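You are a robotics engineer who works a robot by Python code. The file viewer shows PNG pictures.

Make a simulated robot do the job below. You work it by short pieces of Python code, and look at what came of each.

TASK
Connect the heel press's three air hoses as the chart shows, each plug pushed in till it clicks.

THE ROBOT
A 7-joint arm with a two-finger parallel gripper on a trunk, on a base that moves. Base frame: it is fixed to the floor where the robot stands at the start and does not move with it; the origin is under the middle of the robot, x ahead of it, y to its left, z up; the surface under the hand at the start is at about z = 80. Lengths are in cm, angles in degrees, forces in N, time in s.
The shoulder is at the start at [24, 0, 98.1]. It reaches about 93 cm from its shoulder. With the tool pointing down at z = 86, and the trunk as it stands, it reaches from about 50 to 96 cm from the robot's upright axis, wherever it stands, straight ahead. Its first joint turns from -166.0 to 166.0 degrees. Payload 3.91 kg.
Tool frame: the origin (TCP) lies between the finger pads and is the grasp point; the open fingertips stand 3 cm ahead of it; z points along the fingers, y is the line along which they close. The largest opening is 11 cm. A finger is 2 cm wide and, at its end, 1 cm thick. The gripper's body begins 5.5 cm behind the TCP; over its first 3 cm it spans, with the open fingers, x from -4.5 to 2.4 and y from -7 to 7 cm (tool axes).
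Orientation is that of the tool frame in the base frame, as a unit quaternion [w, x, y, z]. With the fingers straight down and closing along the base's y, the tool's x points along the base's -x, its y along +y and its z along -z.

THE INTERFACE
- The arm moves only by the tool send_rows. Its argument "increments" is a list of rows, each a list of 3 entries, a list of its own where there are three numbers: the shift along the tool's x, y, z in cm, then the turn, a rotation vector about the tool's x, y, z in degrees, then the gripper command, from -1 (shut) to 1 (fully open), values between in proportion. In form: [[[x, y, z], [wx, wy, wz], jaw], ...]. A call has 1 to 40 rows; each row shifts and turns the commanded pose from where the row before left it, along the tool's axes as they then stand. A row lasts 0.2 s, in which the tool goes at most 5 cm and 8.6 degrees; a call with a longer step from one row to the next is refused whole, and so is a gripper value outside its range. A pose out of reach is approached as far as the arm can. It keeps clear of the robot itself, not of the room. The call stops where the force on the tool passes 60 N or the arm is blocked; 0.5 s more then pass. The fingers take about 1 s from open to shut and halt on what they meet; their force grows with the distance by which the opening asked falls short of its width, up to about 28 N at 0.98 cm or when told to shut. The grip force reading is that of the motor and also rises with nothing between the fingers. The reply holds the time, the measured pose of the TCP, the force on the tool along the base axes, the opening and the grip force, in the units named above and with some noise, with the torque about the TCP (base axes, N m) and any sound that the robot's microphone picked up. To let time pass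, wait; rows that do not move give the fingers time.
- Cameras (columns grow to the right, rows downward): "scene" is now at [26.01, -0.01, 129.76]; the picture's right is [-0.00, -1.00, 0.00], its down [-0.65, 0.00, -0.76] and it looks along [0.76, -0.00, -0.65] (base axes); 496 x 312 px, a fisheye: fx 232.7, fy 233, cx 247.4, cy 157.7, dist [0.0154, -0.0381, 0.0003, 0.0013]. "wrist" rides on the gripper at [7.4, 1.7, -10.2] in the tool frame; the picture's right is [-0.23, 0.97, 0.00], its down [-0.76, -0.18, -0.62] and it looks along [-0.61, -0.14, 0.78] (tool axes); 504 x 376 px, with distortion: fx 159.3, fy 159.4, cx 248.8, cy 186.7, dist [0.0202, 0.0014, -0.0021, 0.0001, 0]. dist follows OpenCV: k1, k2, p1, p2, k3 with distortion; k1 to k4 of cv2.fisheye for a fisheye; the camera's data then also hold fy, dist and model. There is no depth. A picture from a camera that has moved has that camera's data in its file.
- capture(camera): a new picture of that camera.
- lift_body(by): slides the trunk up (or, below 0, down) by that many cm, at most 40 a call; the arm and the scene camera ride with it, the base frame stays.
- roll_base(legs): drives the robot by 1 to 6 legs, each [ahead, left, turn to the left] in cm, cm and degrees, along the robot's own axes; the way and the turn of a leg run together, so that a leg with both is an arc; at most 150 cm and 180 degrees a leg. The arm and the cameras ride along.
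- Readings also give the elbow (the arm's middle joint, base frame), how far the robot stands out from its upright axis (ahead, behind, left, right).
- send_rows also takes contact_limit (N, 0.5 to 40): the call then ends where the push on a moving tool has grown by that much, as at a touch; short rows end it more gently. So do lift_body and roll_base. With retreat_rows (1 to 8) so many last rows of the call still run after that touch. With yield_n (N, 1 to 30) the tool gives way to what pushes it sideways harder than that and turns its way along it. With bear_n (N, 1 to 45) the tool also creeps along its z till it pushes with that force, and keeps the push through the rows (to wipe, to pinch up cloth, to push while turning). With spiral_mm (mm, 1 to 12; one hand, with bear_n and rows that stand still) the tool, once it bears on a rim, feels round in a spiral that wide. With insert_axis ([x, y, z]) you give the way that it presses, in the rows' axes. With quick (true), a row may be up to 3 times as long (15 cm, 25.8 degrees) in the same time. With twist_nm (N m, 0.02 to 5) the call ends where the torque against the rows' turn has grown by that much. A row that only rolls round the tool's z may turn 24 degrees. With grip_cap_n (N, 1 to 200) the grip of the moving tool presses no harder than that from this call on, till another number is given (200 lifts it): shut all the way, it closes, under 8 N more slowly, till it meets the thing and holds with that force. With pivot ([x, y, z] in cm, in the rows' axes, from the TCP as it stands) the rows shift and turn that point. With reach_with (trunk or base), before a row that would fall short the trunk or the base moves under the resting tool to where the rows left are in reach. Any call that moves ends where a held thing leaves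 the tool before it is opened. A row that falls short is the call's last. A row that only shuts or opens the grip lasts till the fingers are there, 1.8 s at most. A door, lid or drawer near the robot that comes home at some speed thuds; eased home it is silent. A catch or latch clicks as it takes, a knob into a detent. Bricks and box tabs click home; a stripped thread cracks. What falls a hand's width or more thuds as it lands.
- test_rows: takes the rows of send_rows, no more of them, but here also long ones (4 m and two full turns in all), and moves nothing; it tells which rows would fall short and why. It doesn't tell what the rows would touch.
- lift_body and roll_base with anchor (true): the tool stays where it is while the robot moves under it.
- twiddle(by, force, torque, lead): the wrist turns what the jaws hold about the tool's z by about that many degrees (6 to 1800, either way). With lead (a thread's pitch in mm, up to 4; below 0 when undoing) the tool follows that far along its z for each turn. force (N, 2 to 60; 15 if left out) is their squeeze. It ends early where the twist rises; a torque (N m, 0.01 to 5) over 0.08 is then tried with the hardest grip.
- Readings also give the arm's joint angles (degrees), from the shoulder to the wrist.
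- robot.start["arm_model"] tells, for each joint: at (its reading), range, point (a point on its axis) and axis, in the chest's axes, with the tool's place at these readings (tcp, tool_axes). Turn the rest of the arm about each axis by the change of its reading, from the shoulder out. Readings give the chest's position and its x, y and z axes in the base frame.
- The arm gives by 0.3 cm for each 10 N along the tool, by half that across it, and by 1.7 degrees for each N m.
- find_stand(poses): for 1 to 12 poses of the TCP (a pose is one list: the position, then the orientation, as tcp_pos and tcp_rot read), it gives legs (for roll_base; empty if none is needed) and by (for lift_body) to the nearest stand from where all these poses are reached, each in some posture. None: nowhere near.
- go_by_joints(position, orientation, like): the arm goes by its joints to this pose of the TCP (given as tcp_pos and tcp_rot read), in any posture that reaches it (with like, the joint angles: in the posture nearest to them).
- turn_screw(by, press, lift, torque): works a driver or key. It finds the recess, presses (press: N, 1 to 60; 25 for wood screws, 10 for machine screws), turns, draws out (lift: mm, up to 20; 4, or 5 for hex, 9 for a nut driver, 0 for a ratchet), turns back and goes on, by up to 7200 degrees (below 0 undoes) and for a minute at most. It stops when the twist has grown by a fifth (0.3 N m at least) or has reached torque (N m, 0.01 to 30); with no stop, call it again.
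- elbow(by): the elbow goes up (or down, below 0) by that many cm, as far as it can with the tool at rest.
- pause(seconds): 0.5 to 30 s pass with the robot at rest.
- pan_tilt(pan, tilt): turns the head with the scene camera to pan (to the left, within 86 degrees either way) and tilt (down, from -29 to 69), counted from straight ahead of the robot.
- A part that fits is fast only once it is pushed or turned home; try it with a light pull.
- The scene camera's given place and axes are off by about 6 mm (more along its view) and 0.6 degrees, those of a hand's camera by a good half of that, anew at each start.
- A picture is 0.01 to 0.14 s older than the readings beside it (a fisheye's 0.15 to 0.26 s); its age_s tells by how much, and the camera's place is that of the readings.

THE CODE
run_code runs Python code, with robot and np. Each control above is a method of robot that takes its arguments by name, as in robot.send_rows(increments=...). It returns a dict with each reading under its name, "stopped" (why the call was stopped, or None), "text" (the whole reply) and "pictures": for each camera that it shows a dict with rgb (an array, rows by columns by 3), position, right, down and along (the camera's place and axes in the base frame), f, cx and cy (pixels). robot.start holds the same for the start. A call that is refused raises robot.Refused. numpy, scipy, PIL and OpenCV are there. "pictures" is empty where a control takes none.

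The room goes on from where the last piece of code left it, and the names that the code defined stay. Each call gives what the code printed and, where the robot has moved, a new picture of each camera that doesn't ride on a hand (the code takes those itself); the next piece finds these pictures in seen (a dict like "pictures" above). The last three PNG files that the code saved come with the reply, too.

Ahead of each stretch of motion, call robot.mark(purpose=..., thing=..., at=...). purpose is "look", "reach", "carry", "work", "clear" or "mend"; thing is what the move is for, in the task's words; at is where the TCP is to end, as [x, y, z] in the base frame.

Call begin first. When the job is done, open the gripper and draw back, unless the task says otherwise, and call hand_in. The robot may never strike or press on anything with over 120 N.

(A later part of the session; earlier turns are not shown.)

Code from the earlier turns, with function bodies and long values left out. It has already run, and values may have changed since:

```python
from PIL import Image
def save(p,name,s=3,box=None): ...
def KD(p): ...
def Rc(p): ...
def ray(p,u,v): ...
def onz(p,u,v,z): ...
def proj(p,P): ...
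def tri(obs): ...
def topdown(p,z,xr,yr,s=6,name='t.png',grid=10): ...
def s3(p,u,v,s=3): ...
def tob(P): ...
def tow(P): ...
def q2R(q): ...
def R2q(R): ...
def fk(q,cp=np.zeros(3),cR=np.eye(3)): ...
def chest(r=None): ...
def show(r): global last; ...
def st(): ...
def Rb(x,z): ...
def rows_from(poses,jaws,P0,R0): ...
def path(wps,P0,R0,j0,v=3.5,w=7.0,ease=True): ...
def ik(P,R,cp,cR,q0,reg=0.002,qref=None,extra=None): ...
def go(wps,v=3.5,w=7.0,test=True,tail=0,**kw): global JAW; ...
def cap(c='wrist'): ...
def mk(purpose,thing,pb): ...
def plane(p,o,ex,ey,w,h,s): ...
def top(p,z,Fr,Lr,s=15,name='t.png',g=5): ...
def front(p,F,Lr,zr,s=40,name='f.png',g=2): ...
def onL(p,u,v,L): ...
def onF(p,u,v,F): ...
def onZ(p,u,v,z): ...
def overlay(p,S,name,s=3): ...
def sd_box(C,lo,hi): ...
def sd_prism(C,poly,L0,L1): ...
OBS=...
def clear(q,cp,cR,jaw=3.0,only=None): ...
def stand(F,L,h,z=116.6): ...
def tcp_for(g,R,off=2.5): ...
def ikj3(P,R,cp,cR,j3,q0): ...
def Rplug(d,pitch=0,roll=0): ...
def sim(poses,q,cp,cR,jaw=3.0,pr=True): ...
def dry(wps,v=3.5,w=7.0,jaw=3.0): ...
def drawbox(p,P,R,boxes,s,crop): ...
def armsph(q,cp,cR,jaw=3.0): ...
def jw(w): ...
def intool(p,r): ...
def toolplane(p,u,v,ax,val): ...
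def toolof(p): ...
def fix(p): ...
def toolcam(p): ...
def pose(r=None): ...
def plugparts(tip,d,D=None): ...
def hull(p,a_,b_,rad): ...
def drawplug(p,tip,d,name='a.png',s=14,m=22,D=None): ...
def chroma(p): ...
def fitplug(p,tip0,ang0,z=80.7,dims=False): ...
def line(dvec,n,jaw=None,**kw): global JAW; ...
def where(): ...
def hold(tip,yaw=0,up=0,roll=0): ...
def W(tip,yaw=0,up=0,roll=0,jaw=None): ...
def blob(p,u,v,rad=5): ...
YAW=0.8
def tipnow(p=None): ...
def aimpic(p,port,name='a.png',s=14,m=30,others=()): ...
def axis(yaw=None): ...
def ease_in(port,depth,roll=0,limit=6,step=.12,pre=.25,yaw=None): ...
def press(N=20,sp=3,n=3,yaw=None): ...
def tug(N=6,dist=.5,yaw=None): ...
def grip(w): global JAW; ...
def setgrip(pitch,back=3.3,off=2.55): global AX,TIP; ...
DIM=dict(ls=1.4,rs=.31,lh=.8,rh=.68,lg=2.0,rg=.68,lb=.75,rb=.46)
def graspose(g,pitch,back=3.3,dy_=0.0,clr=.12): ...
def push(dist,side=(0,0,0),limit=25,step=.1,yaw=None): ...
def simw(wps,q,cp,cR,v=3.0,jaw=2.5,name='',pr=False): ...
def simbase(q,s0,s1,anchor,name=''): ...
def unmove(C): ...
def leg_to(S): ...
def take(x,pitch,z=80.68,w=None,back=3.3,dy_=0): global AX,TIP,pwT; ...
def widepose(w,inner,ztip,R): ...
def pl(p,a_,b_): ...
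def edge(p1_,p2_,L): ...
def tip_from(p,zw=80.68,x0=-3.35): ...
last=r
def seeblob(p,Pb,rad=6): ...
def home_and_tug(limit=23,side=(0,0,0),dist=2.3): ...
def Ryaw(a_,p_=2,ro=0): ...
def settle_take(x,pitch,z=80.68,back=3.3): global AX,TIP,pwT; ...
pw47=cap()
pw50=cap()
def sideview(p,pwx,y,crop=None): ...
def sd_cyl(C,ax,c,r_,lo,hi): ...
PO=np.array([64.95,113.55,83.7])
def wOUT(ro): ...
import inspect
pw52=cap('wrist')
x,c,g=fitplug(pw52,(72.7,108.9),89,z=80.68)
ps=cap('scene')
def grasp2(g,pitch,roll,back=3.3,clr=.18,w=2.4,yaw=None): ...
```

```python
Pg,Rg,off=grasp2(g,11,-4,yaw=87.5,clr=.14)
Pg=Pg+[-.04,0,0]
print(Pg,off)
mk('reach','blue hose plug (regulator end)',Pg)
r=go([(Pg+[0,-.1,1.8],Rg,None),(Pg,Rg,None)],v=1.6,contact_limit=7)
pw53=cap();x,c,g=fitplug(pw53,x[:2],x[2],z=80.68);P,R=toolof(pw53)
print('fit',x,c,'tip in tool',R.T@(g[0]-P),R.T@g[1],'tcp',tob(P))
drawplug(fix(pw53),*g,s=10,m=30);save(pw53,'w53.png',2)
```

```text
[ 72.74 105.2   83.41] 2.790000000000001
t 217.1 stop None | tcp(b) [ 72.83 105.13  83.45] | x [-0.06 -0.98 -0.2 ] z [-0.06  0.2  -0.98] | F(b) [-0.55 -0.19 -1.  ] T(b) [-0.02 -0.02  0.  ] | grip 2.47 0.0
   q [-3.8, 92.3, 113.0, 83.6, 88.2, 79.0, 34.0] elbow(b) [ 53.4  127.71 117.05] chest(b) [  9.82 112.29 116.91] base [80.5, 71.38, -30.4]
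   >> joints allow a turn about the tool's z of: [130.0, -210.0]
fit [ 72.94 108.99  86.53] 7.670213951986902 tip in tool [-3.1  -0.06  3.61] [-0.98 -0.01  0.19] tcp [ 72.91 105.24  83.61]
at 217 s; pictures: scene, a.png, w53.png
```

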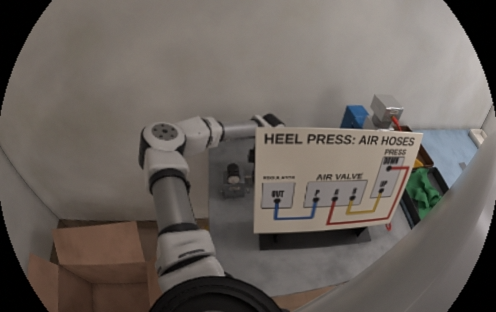

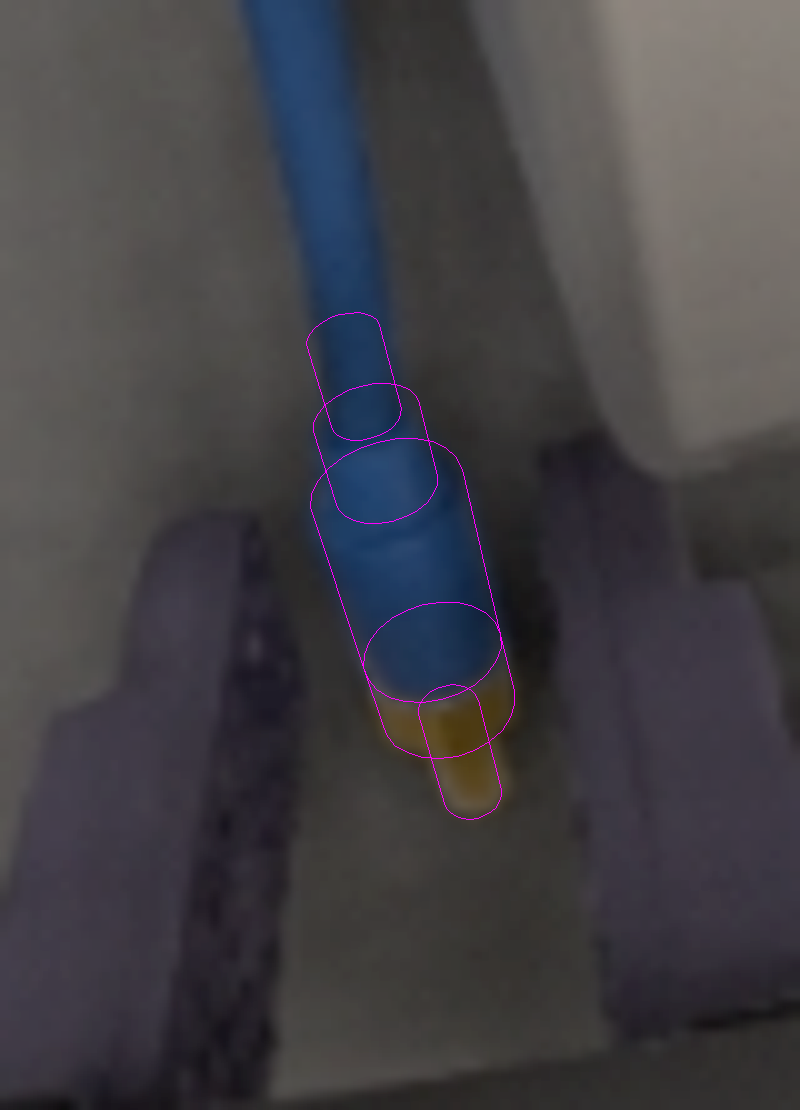

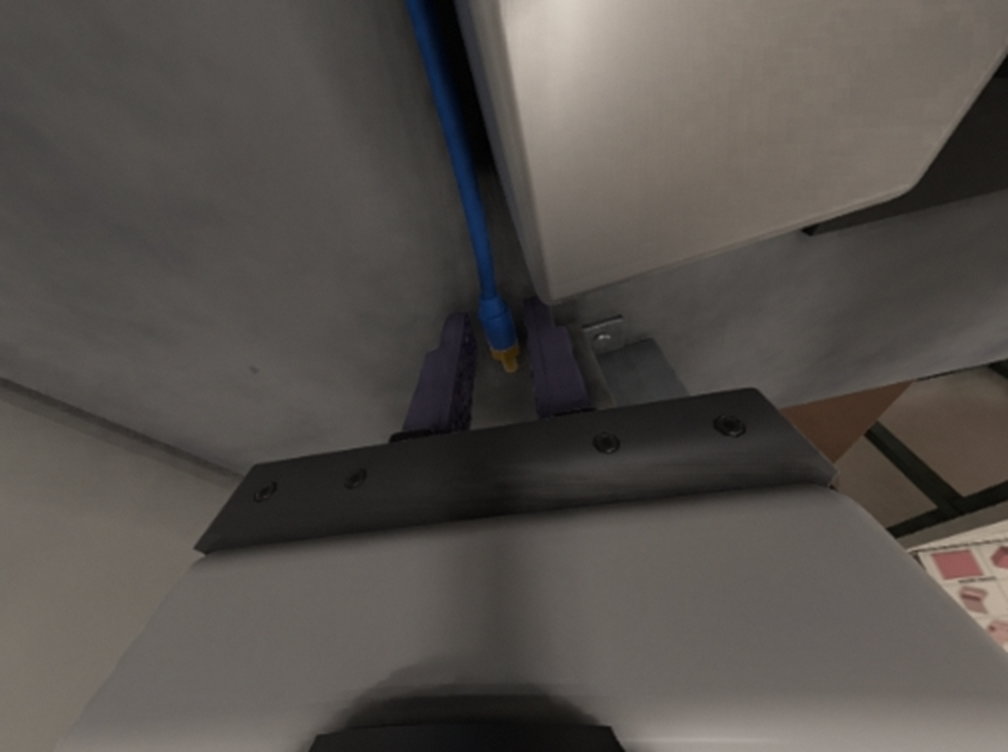

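```python
Ps=np.array([tob(pose()[0]) for i in range(6)]);print(Ps.mean(0),Ps.std(0))
dz=float(np.clip(83.33-(Ps.mean(0)[2]*2+83.45)/3,-.25,0));print(dz)
P,R=pose()
rows=[[[float(v) for v in R.T@tow([0,0,dz])],[0,0,0],jw(2.2)],[[0,0,0],[0,0,0],-1]]
r=robot.send_rows(increments=rows);JAW=-1;show(r)
pwT=cap();P,R=toolof(pwT);TIP=R.T@(g[0]-P);print('raw',TIP);TIP[1]=0;AX=R.T@g[1];AX[1]=0;AX/=np.linalg.norm(AX);print('TIP',TIP,AX)
drawplug(fix(pwT),P+R@TIP,R@AX,s=10,m=30)
```

```text
[ 72.91 105.24  83.61] [0. 0. 0.]
-0.2260298178103426
t 217.9 stop None | tcp(b) [ 72.91 105.14  83.35] | x [-0.06 -0.98 -0.2 ] z [-0.06  0.2  -0.98] | F(b) [ 0.47  0.26 -0.2 ] T(b) [-0.01  0.02 -0.01] | grip 1.3 27.7
   q [-3.8, 92.1, 113.1, 83.5, 88.3, 78.9, 34.0] elbow(b) [ 53.57 127.68 117.  ] chest(b) [  9.82 112.29 116.91] base [80.5, 71.38, -30.4]
   >> joints allow a turn about the tool's z of: [130.0, -210.0]
raw [-3.1  -0.12  3.24]
TIP [-3.1   0.    3.24] [-0.98  0.    0.19]
at 218 s; pictures: scene, a.png
```

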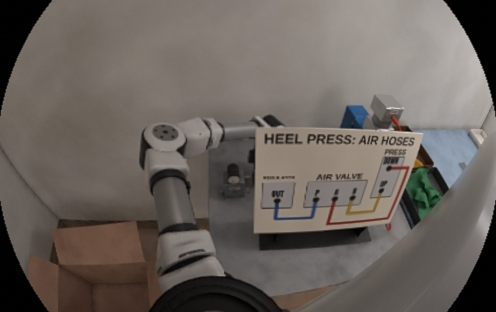

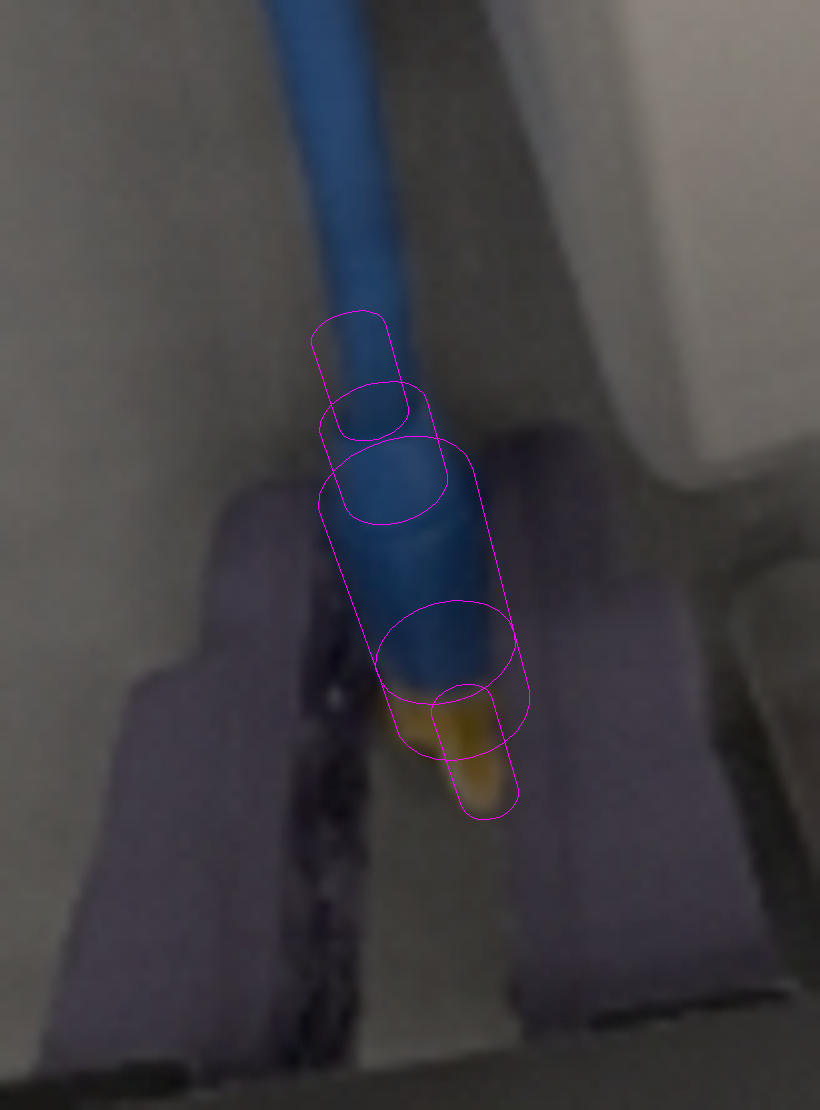

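```python
TIP=np.array([-3.1,0,3.35])
names=[k for k,v in globals().items() if isinstance(v,dict) and 'rgb' in v]
print(names)
for k in names[-14:]:
    v=globals()[k];print(k,v['rgb'].shape,tob(np.array(v['position'])))
```

```text
['ps', 'pw', 'p1', 'p2', 'pw2', 'p3', 'pw3', 'p4', 'pw4', 'p5', 'pw5', 'pw6', 'T6', 'p', 'T', 'pw7', 'pw8', 'pw9', 'pw10', 'pw11', 'q4', 'pw12', 'pw13', 'pw14', 'pw15', 'pw16', 'pw17', 'pw18', 'pw19', 'pw20', 'pw21', 'q21', 'pw22', 'pw23', 'pw24', 'pw25', 'pw26', 'pw27', 'p6', 'p7', 'pw28', 'q28', 'pw29', 'pwT', 'p8', 'pw30', 'pw31', 'p9', 'pw32', 'pw33', 'pw34', 'p10', 'q34', 'pw35', 'p11', 'q35', 'pw36', 'pw37', 'p12', 'pw38', 'p13', 'p14', 'pw39', 'p15', 'pw40', 'pw41', 'pw42', 'pw43', 'pw44', 'pw45', 'pw46', 'p16', 'pw47', 'pw48', 'pw49', 'pw50', 'q40', 'q47', 'q50', 'pw51', 'pw52', 'pw53']
pw44 (376, 504, 3) [77.58 89.78 99.64]
pw45 (376, 504, 3) [81.51 95.18 93.12]
pw46 (376, 504, 3) [81.37 97.18 93.17]
p16 (312, 496, 3) [ 30.33 116.08 147.65]
pw47 (376, 504, 3) [ 54.23  94.83 102.9 ]
pw48 (376, 504, 3) [53.42 98.2  96.43]
pw49 (376, 504, 3) [54.74 98.16 96.32]
pw50 (376, 504, 3) [55.18 98.28 96.35]
q40 (376, 504, 3) [ 53.64  91.2  102.27]
q47 (376, 504, 3) [ 54.45  94.82 102.62]
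q50 (376, 504, 3) [55.39 98.2  96.07]
pw51 (376, 504, 3) [72.02 94.62 97.77]
pw52 (376, 504, 3) [72.02 94.62 97.77]
pw53 (376, 504, 3) [71.27 96.05 92.24]
at 218 s; pictures: none, as the robot has not moved
```

```python
save(pw50,'a.png',2);save(pw47,'b.png',2);top(fix(pw50),81.5,(45,80),(70,120),20,'t.png')
```

```text
at 218 s; pictures: a.png, b.png, t.png
```

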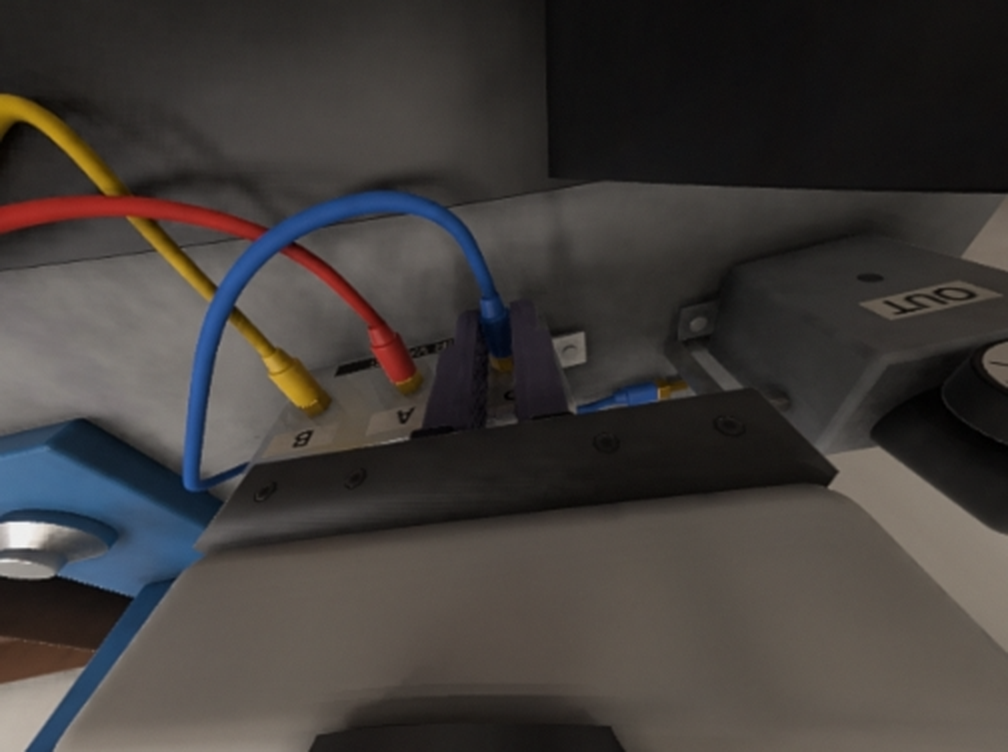

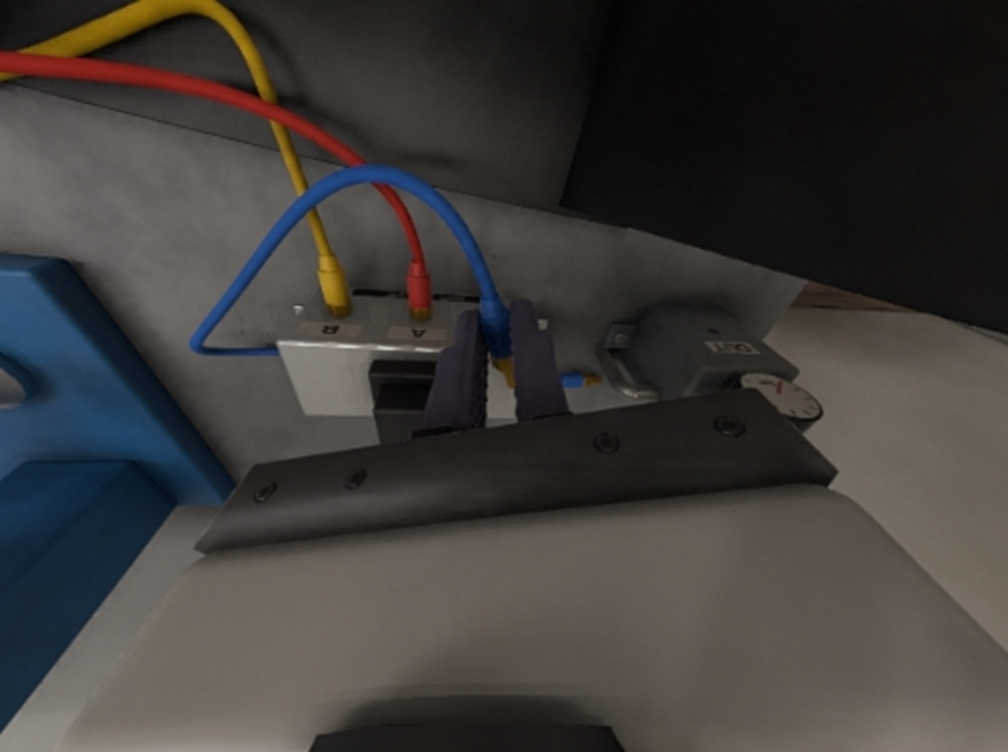

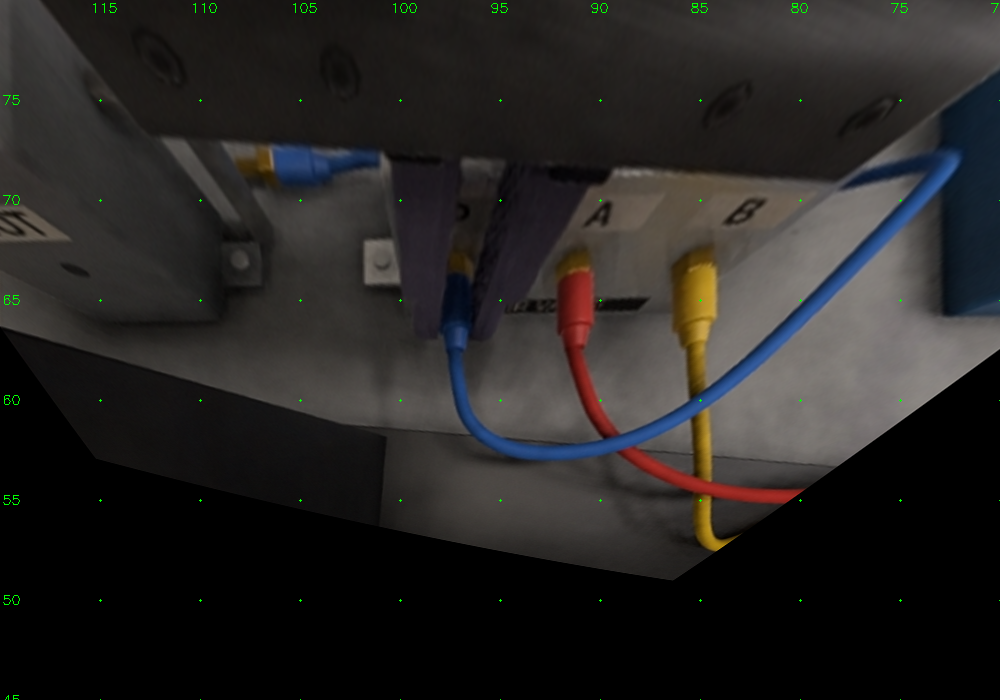

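```python
ro=25
t0,a0=tipnow();print(t0,a0)
wp=[W([73.0,109.0,87],87,0,-4),W([72,110,99],75,0,2),W([69,116,100],36,0,ro*.7),W([63.8,116.5,93],12,0,ro),W([63.7,114,85.5],1,0,ro),W(PO-[.7,0,0],YAW,0,ro),W(PO+[1.5,0,0],YAW,0,ro)]
o=dry(wp,3.0,jaw=1.3)
for ro_ in (15,20,25,30):
    wp_=[W([73.0,109.0,87],87,0,-4),W([72,110,99],75,0,2),W([69,116,100],36,0,ro_*.7),W([63.8,116.5,93],12,0,ro_),W([63.7,114,85.5],1,0,ro_),W(PO-[.7,0,0],YAW,0,ro_),W(PO+[1.5,0,0],YAW,0,ro_)]
    simw(wp_,np.array(last['joint angles']),*chest(),jaw=1.3,name=str(ro_))
```

```text
[ 72.81 109.01  80.58] [0.04 1.   0.  ]
0 [ 72.9  105.31  84.29] [ -4.  93. 112.  84.  88.  80.  34.] (9.3, 'fo', 'chart') (1.2, 'cam', 'sol') err 0.0
3 [ 72.84 105.38  92.71] [ -7. 100. 107.  89.  83.  84.  36.] (8.1, 'fo', 'chart') (7.0, 'bo', 'knob') err 0.0
6 [ 71.12 106.34 101.52] [-14. 109.  99.  99.  81.  86.  42.] (7.9, 'fo', 'chart') (10.5, 'fl', 'chart') err 0.0
9 [ 68.93 109.63 102.29] [-27. 109.  95. 112.  87.  77.  56.] (4.0, 'wr', 'chart') (5.2, 'cam', 'supL') err 0.0
12 [ 65.97 114.12 102.56] [-43. 105.  90. 123.  91.  67.  77.] (4.2, 'wr', 'chart') (1.5, 'cam', 'chart') err 0.0
15 [ 60.83 116.55  98.12] [-56.  97.  93. 131.  92.  58. 103.] (9.6, 'wr', 'chart') (7.0, 'bo', 'chart') err 0.0
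18 [ 59.97 115.62  89.94] [-56.  88. 104. 128.  95.  53. 123.] (10.6, 'wr', 'chart') (5.3, 'bo', 'knob') err 0.0
21 [ 62.74 114.63  86.13] [-51.  85. 107. 120.  96.  52. 128.] (10.9, 'wr', 'chart') (0.8, 'bo', 'knob') err 0.0
min (2.7, 'wr', 'chart') (0.8, 'bo', 'knob')
22 rows; every row is in reach
  15 q [-45.  90. 108. 122. 102.  56. 118.] arm (3.1, 'wr', 'chart') hand (0.2, 'bo', 'knob') err 0.0 lim j2 15 elbow [ 37. 147. 116.]
  20 q [-48.  87. 107. 121. 100.  54. 123.] arm (2.9, 'wr', 'chart') hand (0.4, 'bo', 'knob') err 0.0 lim j2 15 elbow [ 36. 148. 114.]
  25 q [-51.  85. 107. 120.  96.  52. 128.] arm (2.7, 'wr', 'chart') hand (0.8, 'bo', 'knob') err 0.0 lim j2 15 elbow [ 34. 148. 113.]
  30 q [-53.  82. 107. 119.  92.  50. 134.] arm (2.5, 'wr', 'chart') hand (1.0, 'cam', 'sol') err 0.0 lim j2 15 elbow [ 33. 149. 111.]
at 218 s; pictures: scene
```

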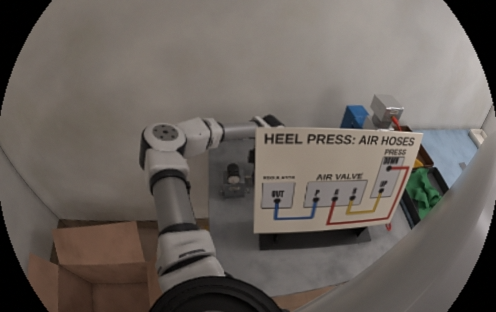

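```python
ro=26
def wcar(a,b,c): return [W([73.0,109.0,87],87,0,-4),W(*a),W(*b),W(*c),W([63.7,114.2,86],1,0,ro),W(PO-[.7,0,0],YAW,0,ro)]
for a,b,c in [(([73.5,111,98],78,0,2),([71.5,118.5,99],42,0,ro*.7),([64.5,118,93.5],12,0,ro)),
              (([74,112,98],78,0,4),([71.5,119.5,98],45,0,ro*.8),([64.3,118,93],12,0,ro)),
              (([74,112,98],78,0,4),([71,120,98],48,0,ro*.8),([64,118,92],14,0,ro))]:
    simw(wcar(a,b,c),np.array(last['joint angles']),*chest(),jaw=1.3,v=2.0,pr=True)
```

```text
0 [ 72.9  105.15  83.88] [ -4.  93. 113.  84.  88.  79.  34.] (9.3, 'fo', 'chart') (0.8, 'cam', 'sol') err 0.0
3 [ 72.99 105.29  89.24] [ -6.  97. 109.  86.  84.  83.  35.] (8.6, 'fo', 'chart') (4.4, 'bo', 'knob') err 0.0
6 [ 72.91 105.94  96.13] [ -9. 103. 105.  91.  83.  85.  38.] (8.2, 'fo', 'chart') (9.7, 'bo', 'knob') err 0.0
9 [ 72.64 107.42 100.69] [-14. 108. 101.  96.  82.  85.  42.] (8.7, 'fo', 'chart') (12.0, 'fl', 'chart') err 0.0
12 [ 70.96 112.33 101.34] [-29. 108.  96. 110.  89.  74.  58.] (5.4, 'wr', 'chart') (7.5, 'cam', 'chart') err 0.0
15 [ 67.91 116.79 101.52] [-45. 104.  92. 121.  93.  64.  79.] (6.9, 'wr', 'chart') (4.8, 'cam', 'chart') err 0.0
18 [ 62.48 118.13  98.45] [-57.  98.  94. 128.  91.  57. 103.] (10.9, 'wr', 'chart') (8.7, 'cam', 'chart') err 0.0
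21 [ 60.31 117.81  93.77] [-59.  91.  99. 129.  90.  54. 122.] (12.6, 'wr', 'chart') (9.1, 'bo', 'chart') err 0.0
24 [ 60.   115.22  88.13] [-55.  87. 106. 126.  95.  51. 128.] (10.8, 'wr', 'chart') (3.6, 'bo', 'gauge') err 0.0
26 [ 60.54 114.67  86.11] [-53.  85. 108. 124.  97.  50. 127.] (10.5, 'wr', 'chart') (1.6, 'bo', 'gauge') err 0.0
min (5.0, 'wr', 'chart') (0.8, 'cam', 'sol')
   q [-53.  85. 108. 124.  97.  50. 127.] arm (5.0, 'wr', 'chart') hand (0.8, 'cam', 'sol') err 0.0 lim j2 16 elbow [ 32. 149. 113.]
0 [ 72.9  105.15  83.88] [ -4.  93. 113.  84.  88.  79.  34.] (9.3, 'fo', 'chart') (0.7, 'cam', 'sol') err 0.0
3 [ 72.99 105.28  89.12] [ -6.  97. 109.  86.  85.  83.  35.] (8.6, 'fo', 'chart') (4.4, 'bo', 'knob') err 0.0
6 [ 73.03 106.17  95.91] [-10. 103. 105.  92.  83.  84.  37.] (8.3, 'fo', 'chart') (9.3, 'bo', 'knob') err 0.0
9 [ 73.05 108.2  100.63] [-15. 108. 101.  97.  83.  84.  42.] (8.9, 'fo', 'chart') (12.0, 'fl', 'chart') err 0.0
12 [ 71.46 113.24 100.64] [-30. 108.  97. 110.  91.  72.  56.] (5.5, 'wr', 'chart') (8.3, 'fl', 'chart') err 0.0
15 [ 67.98 117.62 100.48] [-47. 104.  94. 122.  96.  61.  75.] (7.5, 'wr', 'chart') (5.4, 'cam', 'chart') err 0.0
18 [ 62.44 118.26  97.86] [-57.  99.  95. 129.  92.  54. 100.] (11.0, 'wr', 'chart') (8.5, 'cam', 'chart') err 0.0
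21 [ 60.23 117.87  93.6 ] [-59.  93. 100. 129.  89.  52. 121.] (12.7, 'wr', 'chart') (9.1, 'bo', 'chart') err 0.0
24 [ 60.01 115.21  88.09] [-55.  89. 107. 126.  94.  50. 127.] (10.8, 'wr', 'chart') (3.5, 'bo', 'gauge') err 0.0
26 [ 60.54 114.67  86.11] [-53.  87. 109. 124.  96.  48. 127.] (10.5, 'wr', 'chart') (1.6, 'bo', 'gauge') err 0.0
min (5.3, 'wr', 'chart') (0.7, 'cam', 'sol')
   q [-53.  87. 109. 124.  96.  48. 127.] arm (5.3, 'wr', 'chart') hand (0.7, 'cam', 'sol') err 0.0 lim j2 16 elbow [ 33. 149. 114.]
0 [ 72.9  105.15  83.9 ] [ -4.  93. 113.  84.  88.  79.  34.] (9.3, 'fo', 'chart') (0.8, 'cam', 'sol') err 0.0
3 [ 72.99 105.29  89.31] [ -6.  97. 109.  86.  84.  83.  35.] (8.6, 'fo', 'chart') (4.5, 'bo', 'knob') err 0.0
6 [ 73.03 106.27  96.37] [-10. 104. 104.  92.  83.  84.  38.] (8.3, 'fo', 'chart') (9.7, 'bo', 'knob') err 0.0
9 [ 73.05 108.43 100.68] [-15. 108. 101.  97.  84.  83.  42.] (8.9, 'fo', 'chart') (11.8, 'fl', 'chart') err 0.0
12 [ 70.94 114.25 100.63] [-32. 108.  97. 112.  92.  71.  56.] (5.2, 'wr', 'chart') (7.6, 'cam', 'chart') err 0.0
15 [ 67.1  117.96 100.37] [-48. 104.  94. 124.  96.  60.  74.] (7.7, 'wr', 'chart') (5.2, 'cam', 'chart') err 0.0
18 [ 61.43 118.21  96.73] [-58.  99.  97. 131.  94.  53.  99.] (11.1, 'wr', 'chart') (8.4, 'cam', 'chart') err 0.0
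21 [ 60.03 117.22  91.85] [-58.  93. 103. 129.  92.  50. 121.] (12.1, 'wr', 'chart') (7.5, 'bo', 'knob') err 0.0
24 [ 60.33 114.83  86.77] [-53.  88. 109. 125.  95.  48. 127.] (10.6, 'wr', 'chart') (2.2, 'bo', 'gauge') err 0.0
25 [ 60.54 114.67  86.11] [-52.  88. 110. 124.  96.  47. 127.] (10.5, 'wr', 'chart') (1.6, 'bo', 'gauge') err 0.0
min (5.2, 'wr', 'chart') (0.8, 'cam', 'sol')
   q [-52.  88. 110. 124.  96.  47. 127.] arm (5.2, 'wr', 'chart') hand (0.8, 'cam', 'sol') err 0.0 lim j2 16 elbow [ 33. 149. 114.]
at 218 s; pictures: none, as the robot has not moved
```

```python
wp=[W([73.0,109.0,87],87,0,-4),W([74,112,98],78,0,4),W([71.5,119.5,98],45,0,ro*.8),W([64.3,118,93],12,0,ro),W([63.6,115.5,88.5],4,0,ro)]
mk('carry','blue hose plug to regulator OUT',W(PO,YAW,0,ro)[0])
r=go(wp,v=2.4,w=6)
pw54=cap();save(pw54,'w54.png',2);print(tipnow(pw54));save(cap('scene'),'s54.png',2)
```

```text
t 223.1 stop None | tcp(b) [ 59.83 116.28  90.82] | x [-0.97 -0.15 -0.17] z [ 0.22 -0.42 -0.88] | F(b) [ 0.24 -0.33 -0.9 ] T(b) [-0.01 -0.    0.03] | grip 1.27 27.9
   q [-56.8, 90.5, 103.9, 127.3, 91.2, 51.2, 125.4] elbow(b) [ 30.48 149.91 116.55] chest(b) [  9.82 112.29 116.91] base [80.5, 71.38, -30.4]
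   >> joints allow a turn about the tool's z of: [40.0, -300.0]
(array([ 63.56, 115.32,  88.57]), array([ 1.  ,  0.07, -0.01]))
at 224 s; pictures: scene, w54.png, s54.png
```

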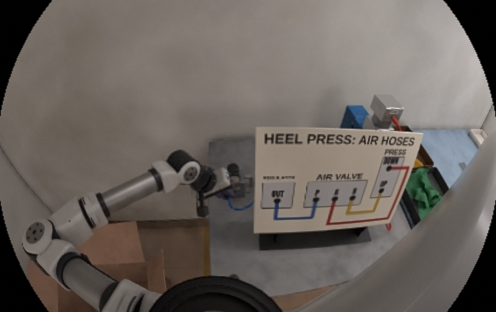

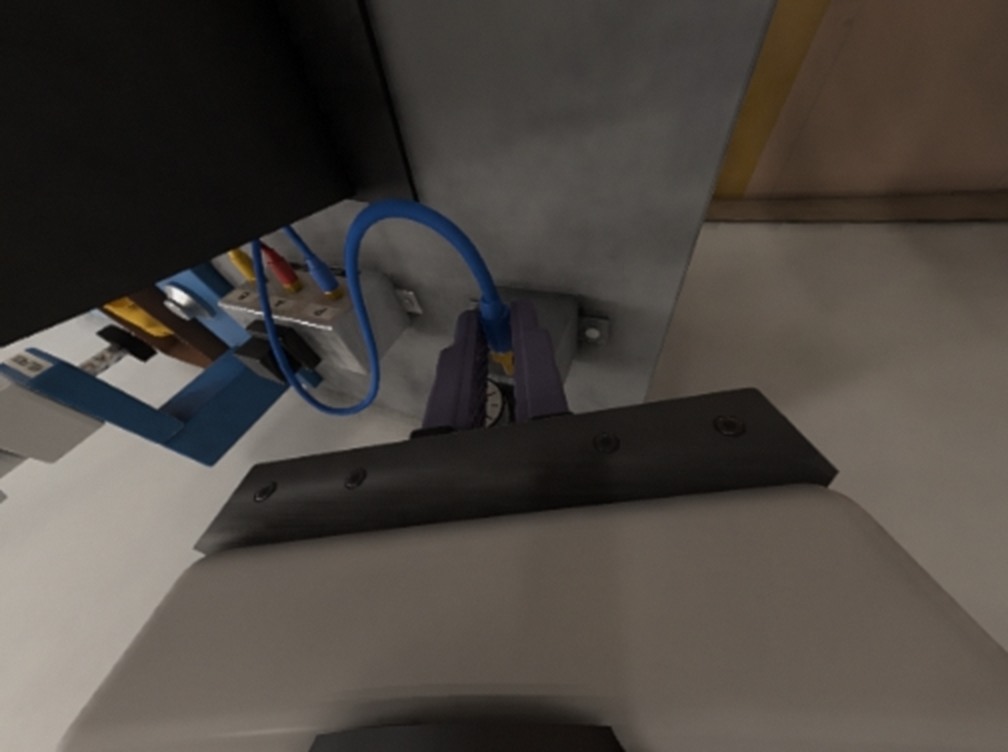

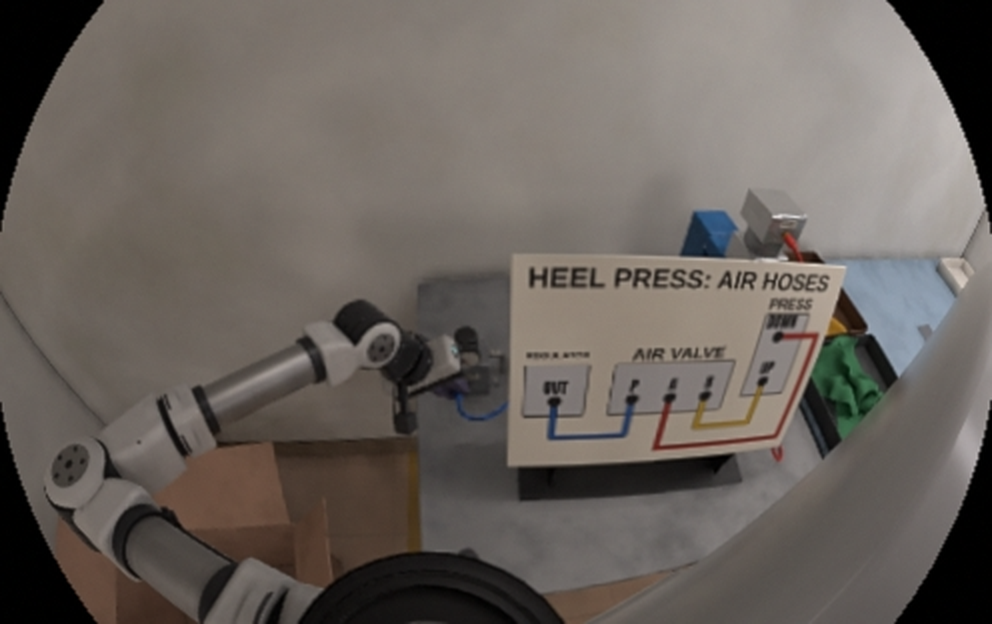

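```python
a=front(fix(pw54),64.95,(107,119),(78,94),40,None,2)
b=front(fix(pw50),64.95,(107,119),(78,94),40,None,2)
c_=front(fix(pw47),64.95,(107,119),(78,94),40,None,2)
im=np.hstack([a,b,c_]);im=np.clip((im/np.percentile(im,99))**.8*255,0,255).astype(np.uint8);Image.fromarray(im).save('t.png')
q=fix(pw54);P,R=toolof(pw54);drawplug(q,P+R@TIP,R@AX,s=10,m=30)
```

```text
at 224 s; pictures: t.png, a.png
```

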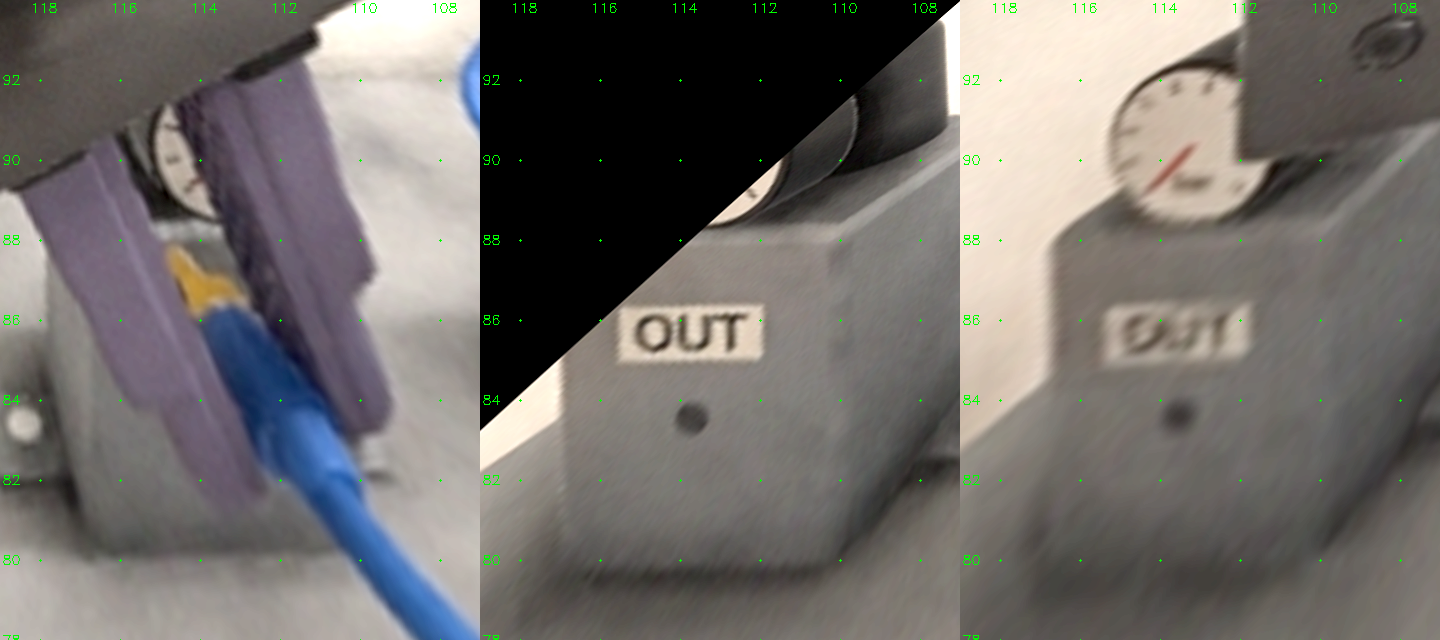

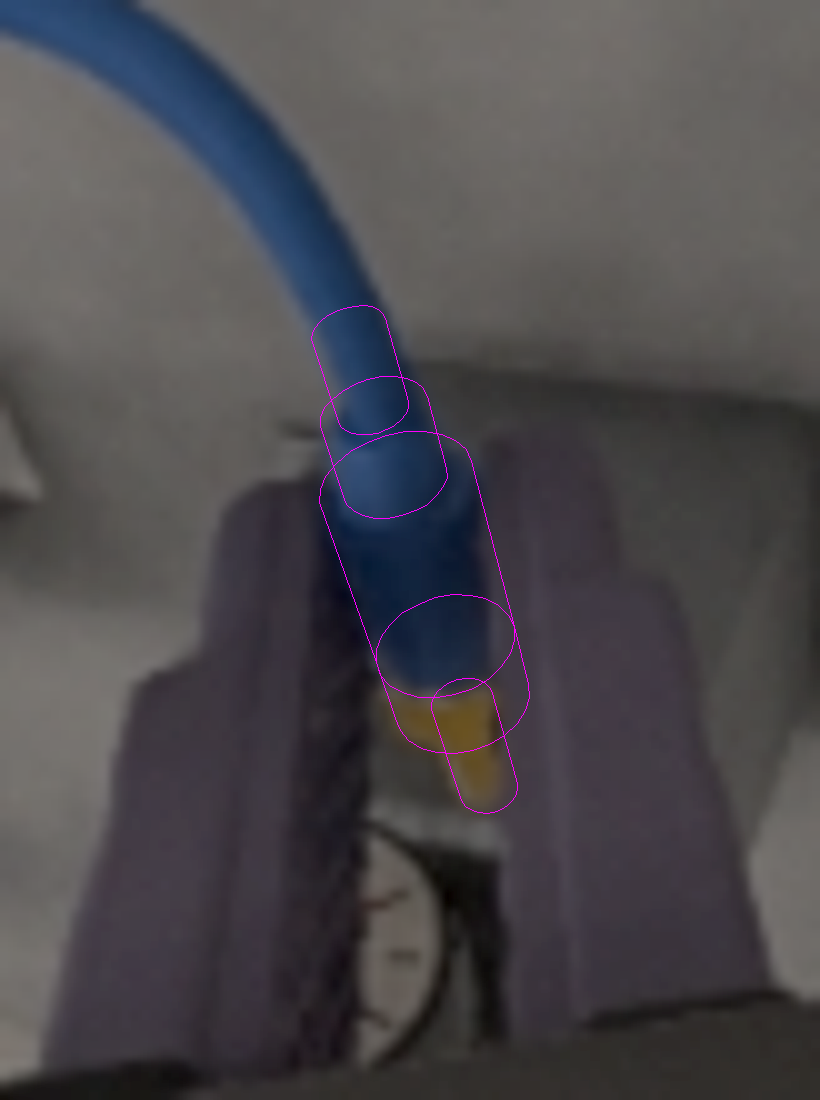

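```python
PO=np.array([64.95,113.58,83.75])
r=go([W([63.75,114.1,85.2],1.5,0,ro),W(PO-[.85,0,0],YAW,0,ro)],v=1.6,w=4)
pw55=cap();print(tipnow(pw55));aimpic(pw55,PO)
im=front(fix(pw55),64.95,(109,119),(79,92),60,None,1);im=np.clip((im/np.percentile(im,99))**.8*255,0,255).astype(np.uint8);Image.fromarray(im).save('t.png')
save(pw55,'w55.png',2)
```

```text
t 228.1 stop None | tcp(b) [ 60.49 114.78  85.98] | x [-0.98 -0.11 -0.18] z [ 0.2  -0.43 -0.88] | F(b) [ 0.73 -0.22 -0.4 ] T(b) [-0.05  0.04  0.02] | grip 1.27 28.2
   q [-53.0, 86.7, 109.6, 123.9, 96.9, 48.3, 126.6] elbow(b) [ 32.68 149.28 113.82] chest(b) [  9.82 112.29 116.91] base [80.5, 71.38, -30.4]
   >> joints allow a turn about the tool's z of: [40.0, -330.0]
(array([ 64.05, 113.66,  83.54]), array([ 1.  ,  0.02, -0.  ]))
at 228 s; pictures: scene, a.png, t.png, w55.png
```

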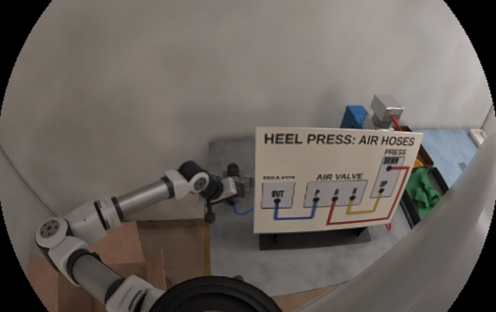

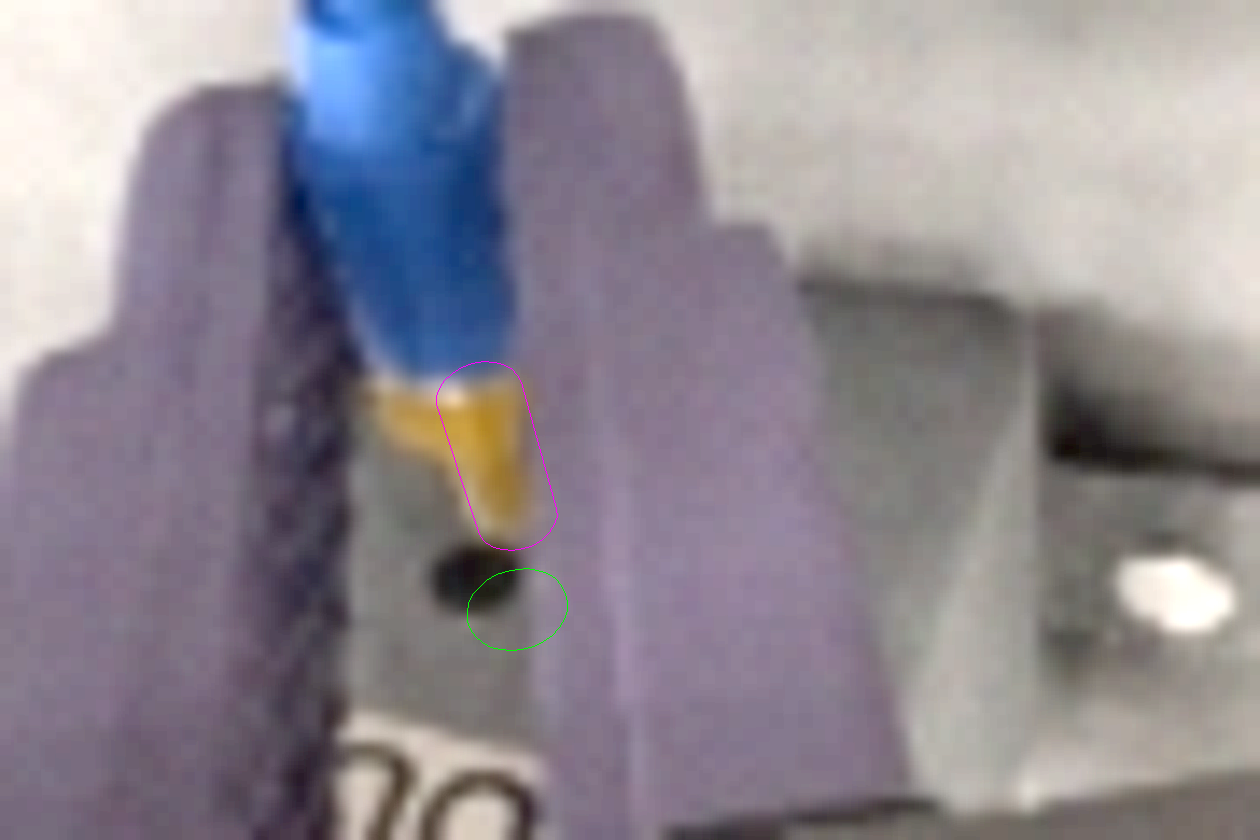

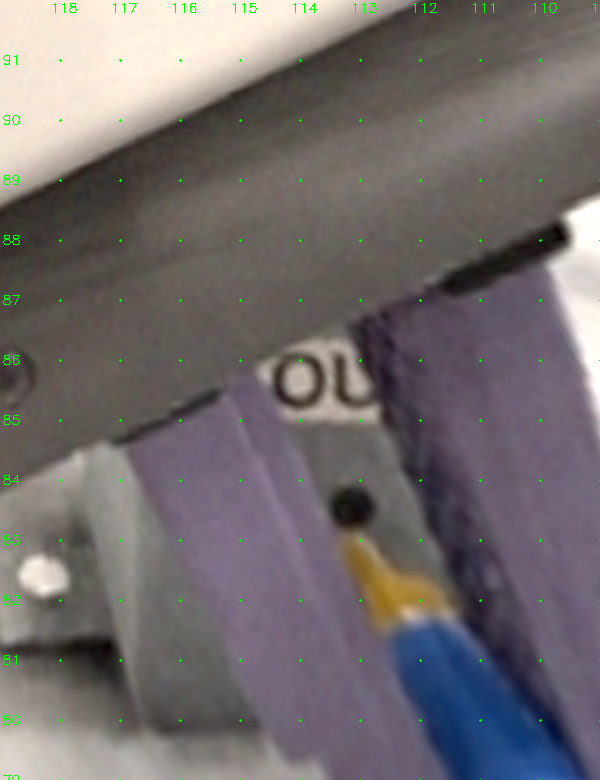

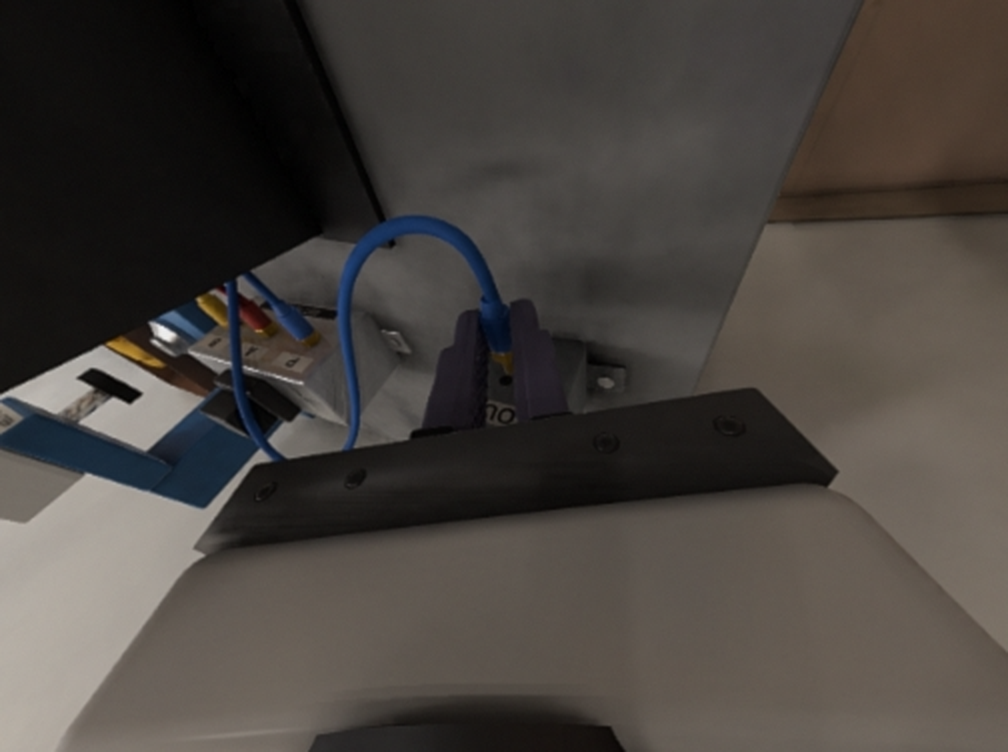

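```python
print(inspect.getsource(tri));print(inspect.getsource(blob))
def darkc(p,pt,r=5):
    q=fix(p);c=proj(q,tow(pt))[0];x0,y0=np.round(c).astype(int)-r
    im=p['rgb'][y0:y0+2*r+1,x0:x0+2*r+1].astype(float).sum(2);th=(np.median(im)+im.min())/2
    w=np.clip(th-im,0,None);ys,xs=np.mgrid[:2*r+1,:2*r+1]
    return np.array([x0+(w*xs).sum()/w.sum(),y0+(w*ys).sum()/w.sum()])
u55=darkc(pw55,[64.95,113.13,83.55],4);u50=darkc(pw50,[64.95,113.7,83.55],6);u47=darkc(pw47,[64.95,113.55,83.6],3)
print(u55,u50,u47)
for F in (64.5,64.7,64.9):
    print(F,[onF(fix(p),u,F) for p,u in((pw55,u55),(pw50,u50),(pw47,u47))])
print(tob(np.array(fix(pw55)['position'])))
```

```text
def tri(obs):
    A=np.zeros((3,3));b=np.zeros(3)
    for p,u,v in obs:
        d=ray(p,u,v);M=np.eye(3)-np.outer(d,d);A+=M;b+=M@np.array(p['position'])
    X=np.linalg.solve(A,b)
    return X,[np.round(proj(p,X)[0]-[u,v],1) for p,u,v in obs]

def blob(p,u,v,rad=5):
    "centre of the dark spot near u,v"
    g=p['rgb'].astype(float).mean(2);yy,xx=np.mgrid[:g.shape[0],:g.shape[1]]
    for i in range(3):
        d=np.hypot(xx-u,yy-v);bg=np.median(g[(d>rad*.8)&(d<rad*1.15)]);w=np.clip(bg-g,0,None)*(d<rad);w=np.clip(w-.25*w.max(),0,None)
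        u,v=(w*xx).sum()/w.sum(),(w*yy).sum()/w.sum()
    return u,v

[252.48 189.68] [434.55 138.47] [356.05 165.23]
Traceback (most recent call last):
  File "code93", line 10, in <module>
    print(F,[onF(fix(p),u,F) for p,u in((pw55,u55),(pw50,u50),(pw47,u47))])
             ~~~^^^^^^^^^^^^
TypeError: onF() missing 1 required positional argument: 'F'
at 228 s; pictures: none, as the robot has not moved
```

```python
obs=[(fix(p),*u) for p,u in((pw55,u55),(pw50,u50),(pw47,u47))]
for F in (64.5,64.7,64.9):
    print(F,[onF(*o,F) for o in obs])
X,e=tri(obs);print(tob(X),e)
X,e=tri(obs[:2]);print(tob(X),e)
print(tob(np.array(fix(pw55)['position'])))
```

```text
64.5 [array([ 64.5 , 113.35,  83.83]), array([ 64.5 , 112.98,  84.13]), array([ 64.5 , 112.73,  84.44])]
64.7 [array([ 64.7 , 113.25,  83.7 ]), array([ 64.7 , 113.31,  83.87]), array([ 64.7 , 113.09,  84.08])]
64.9 [array([ 64.9 , 113.16,  83.56]), array([ 64.9 , 113.63,  83.61]), array([ 64.9 , 113.44,  83.72])]
[ 64.74 113.31  83.81] [array([0.1, 1.1]), array([-1. ,  0.1]), array([ 0.1, -0.7])]
[ 64.67 113.31  83.8 ] [array([0. , 0.7]), array([-0.6, -0.7])]
[ 51.23 119.72  92.69]
at 228 s; pictures: none, as the robot has not moved
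```

```python
PO=np.array([64.7,113.26,83.72])
mk('work','blue hose plug into regulator OUT',W(PO+[1.4,0,0],YAW,0,ro)[0])
r=ease_in(PO,1.7,ro,limit=9,pre=.3)
pw56=cap();aimpic(pw56,PO)
```

```text
t 232.0 stop stopped in row 15: the force on the tool changed by as much as was asked; the commanded pose now lies on the row's line, as far along as the tool got | tcp(b) [ 61.98 114.42  86.41] | x [-0.98 -0.1  -0.17] z [ 0.19 -0.42 -0.89] | F(b) [-1.31  0.3   0.2 ] T(b) [-0.04  0.02  0.06] | grip 1.27 28.1
   q [-50.8, 86.8, 108.4, 121.5, 94.9, 49.2, 127.5] elbow(b) [ 33.85 148.63 113.87] chest(b) [  9.81 112.3  116.91] base [80.5, 71.37, -30.4]
   >> joints allow a turn about the tool's z of: [40.0, -320.0]
   >> stopped in row 15: the force on the tool changed by as much as was asked; the commanded pose now lies on the row's line, as far along as the tool got
   tip (array([ 65.51, 113.36,  83.93]), array([ 1.  ,  0.02, -0.01]))
at 232 s; pictures: scene, a.png
```

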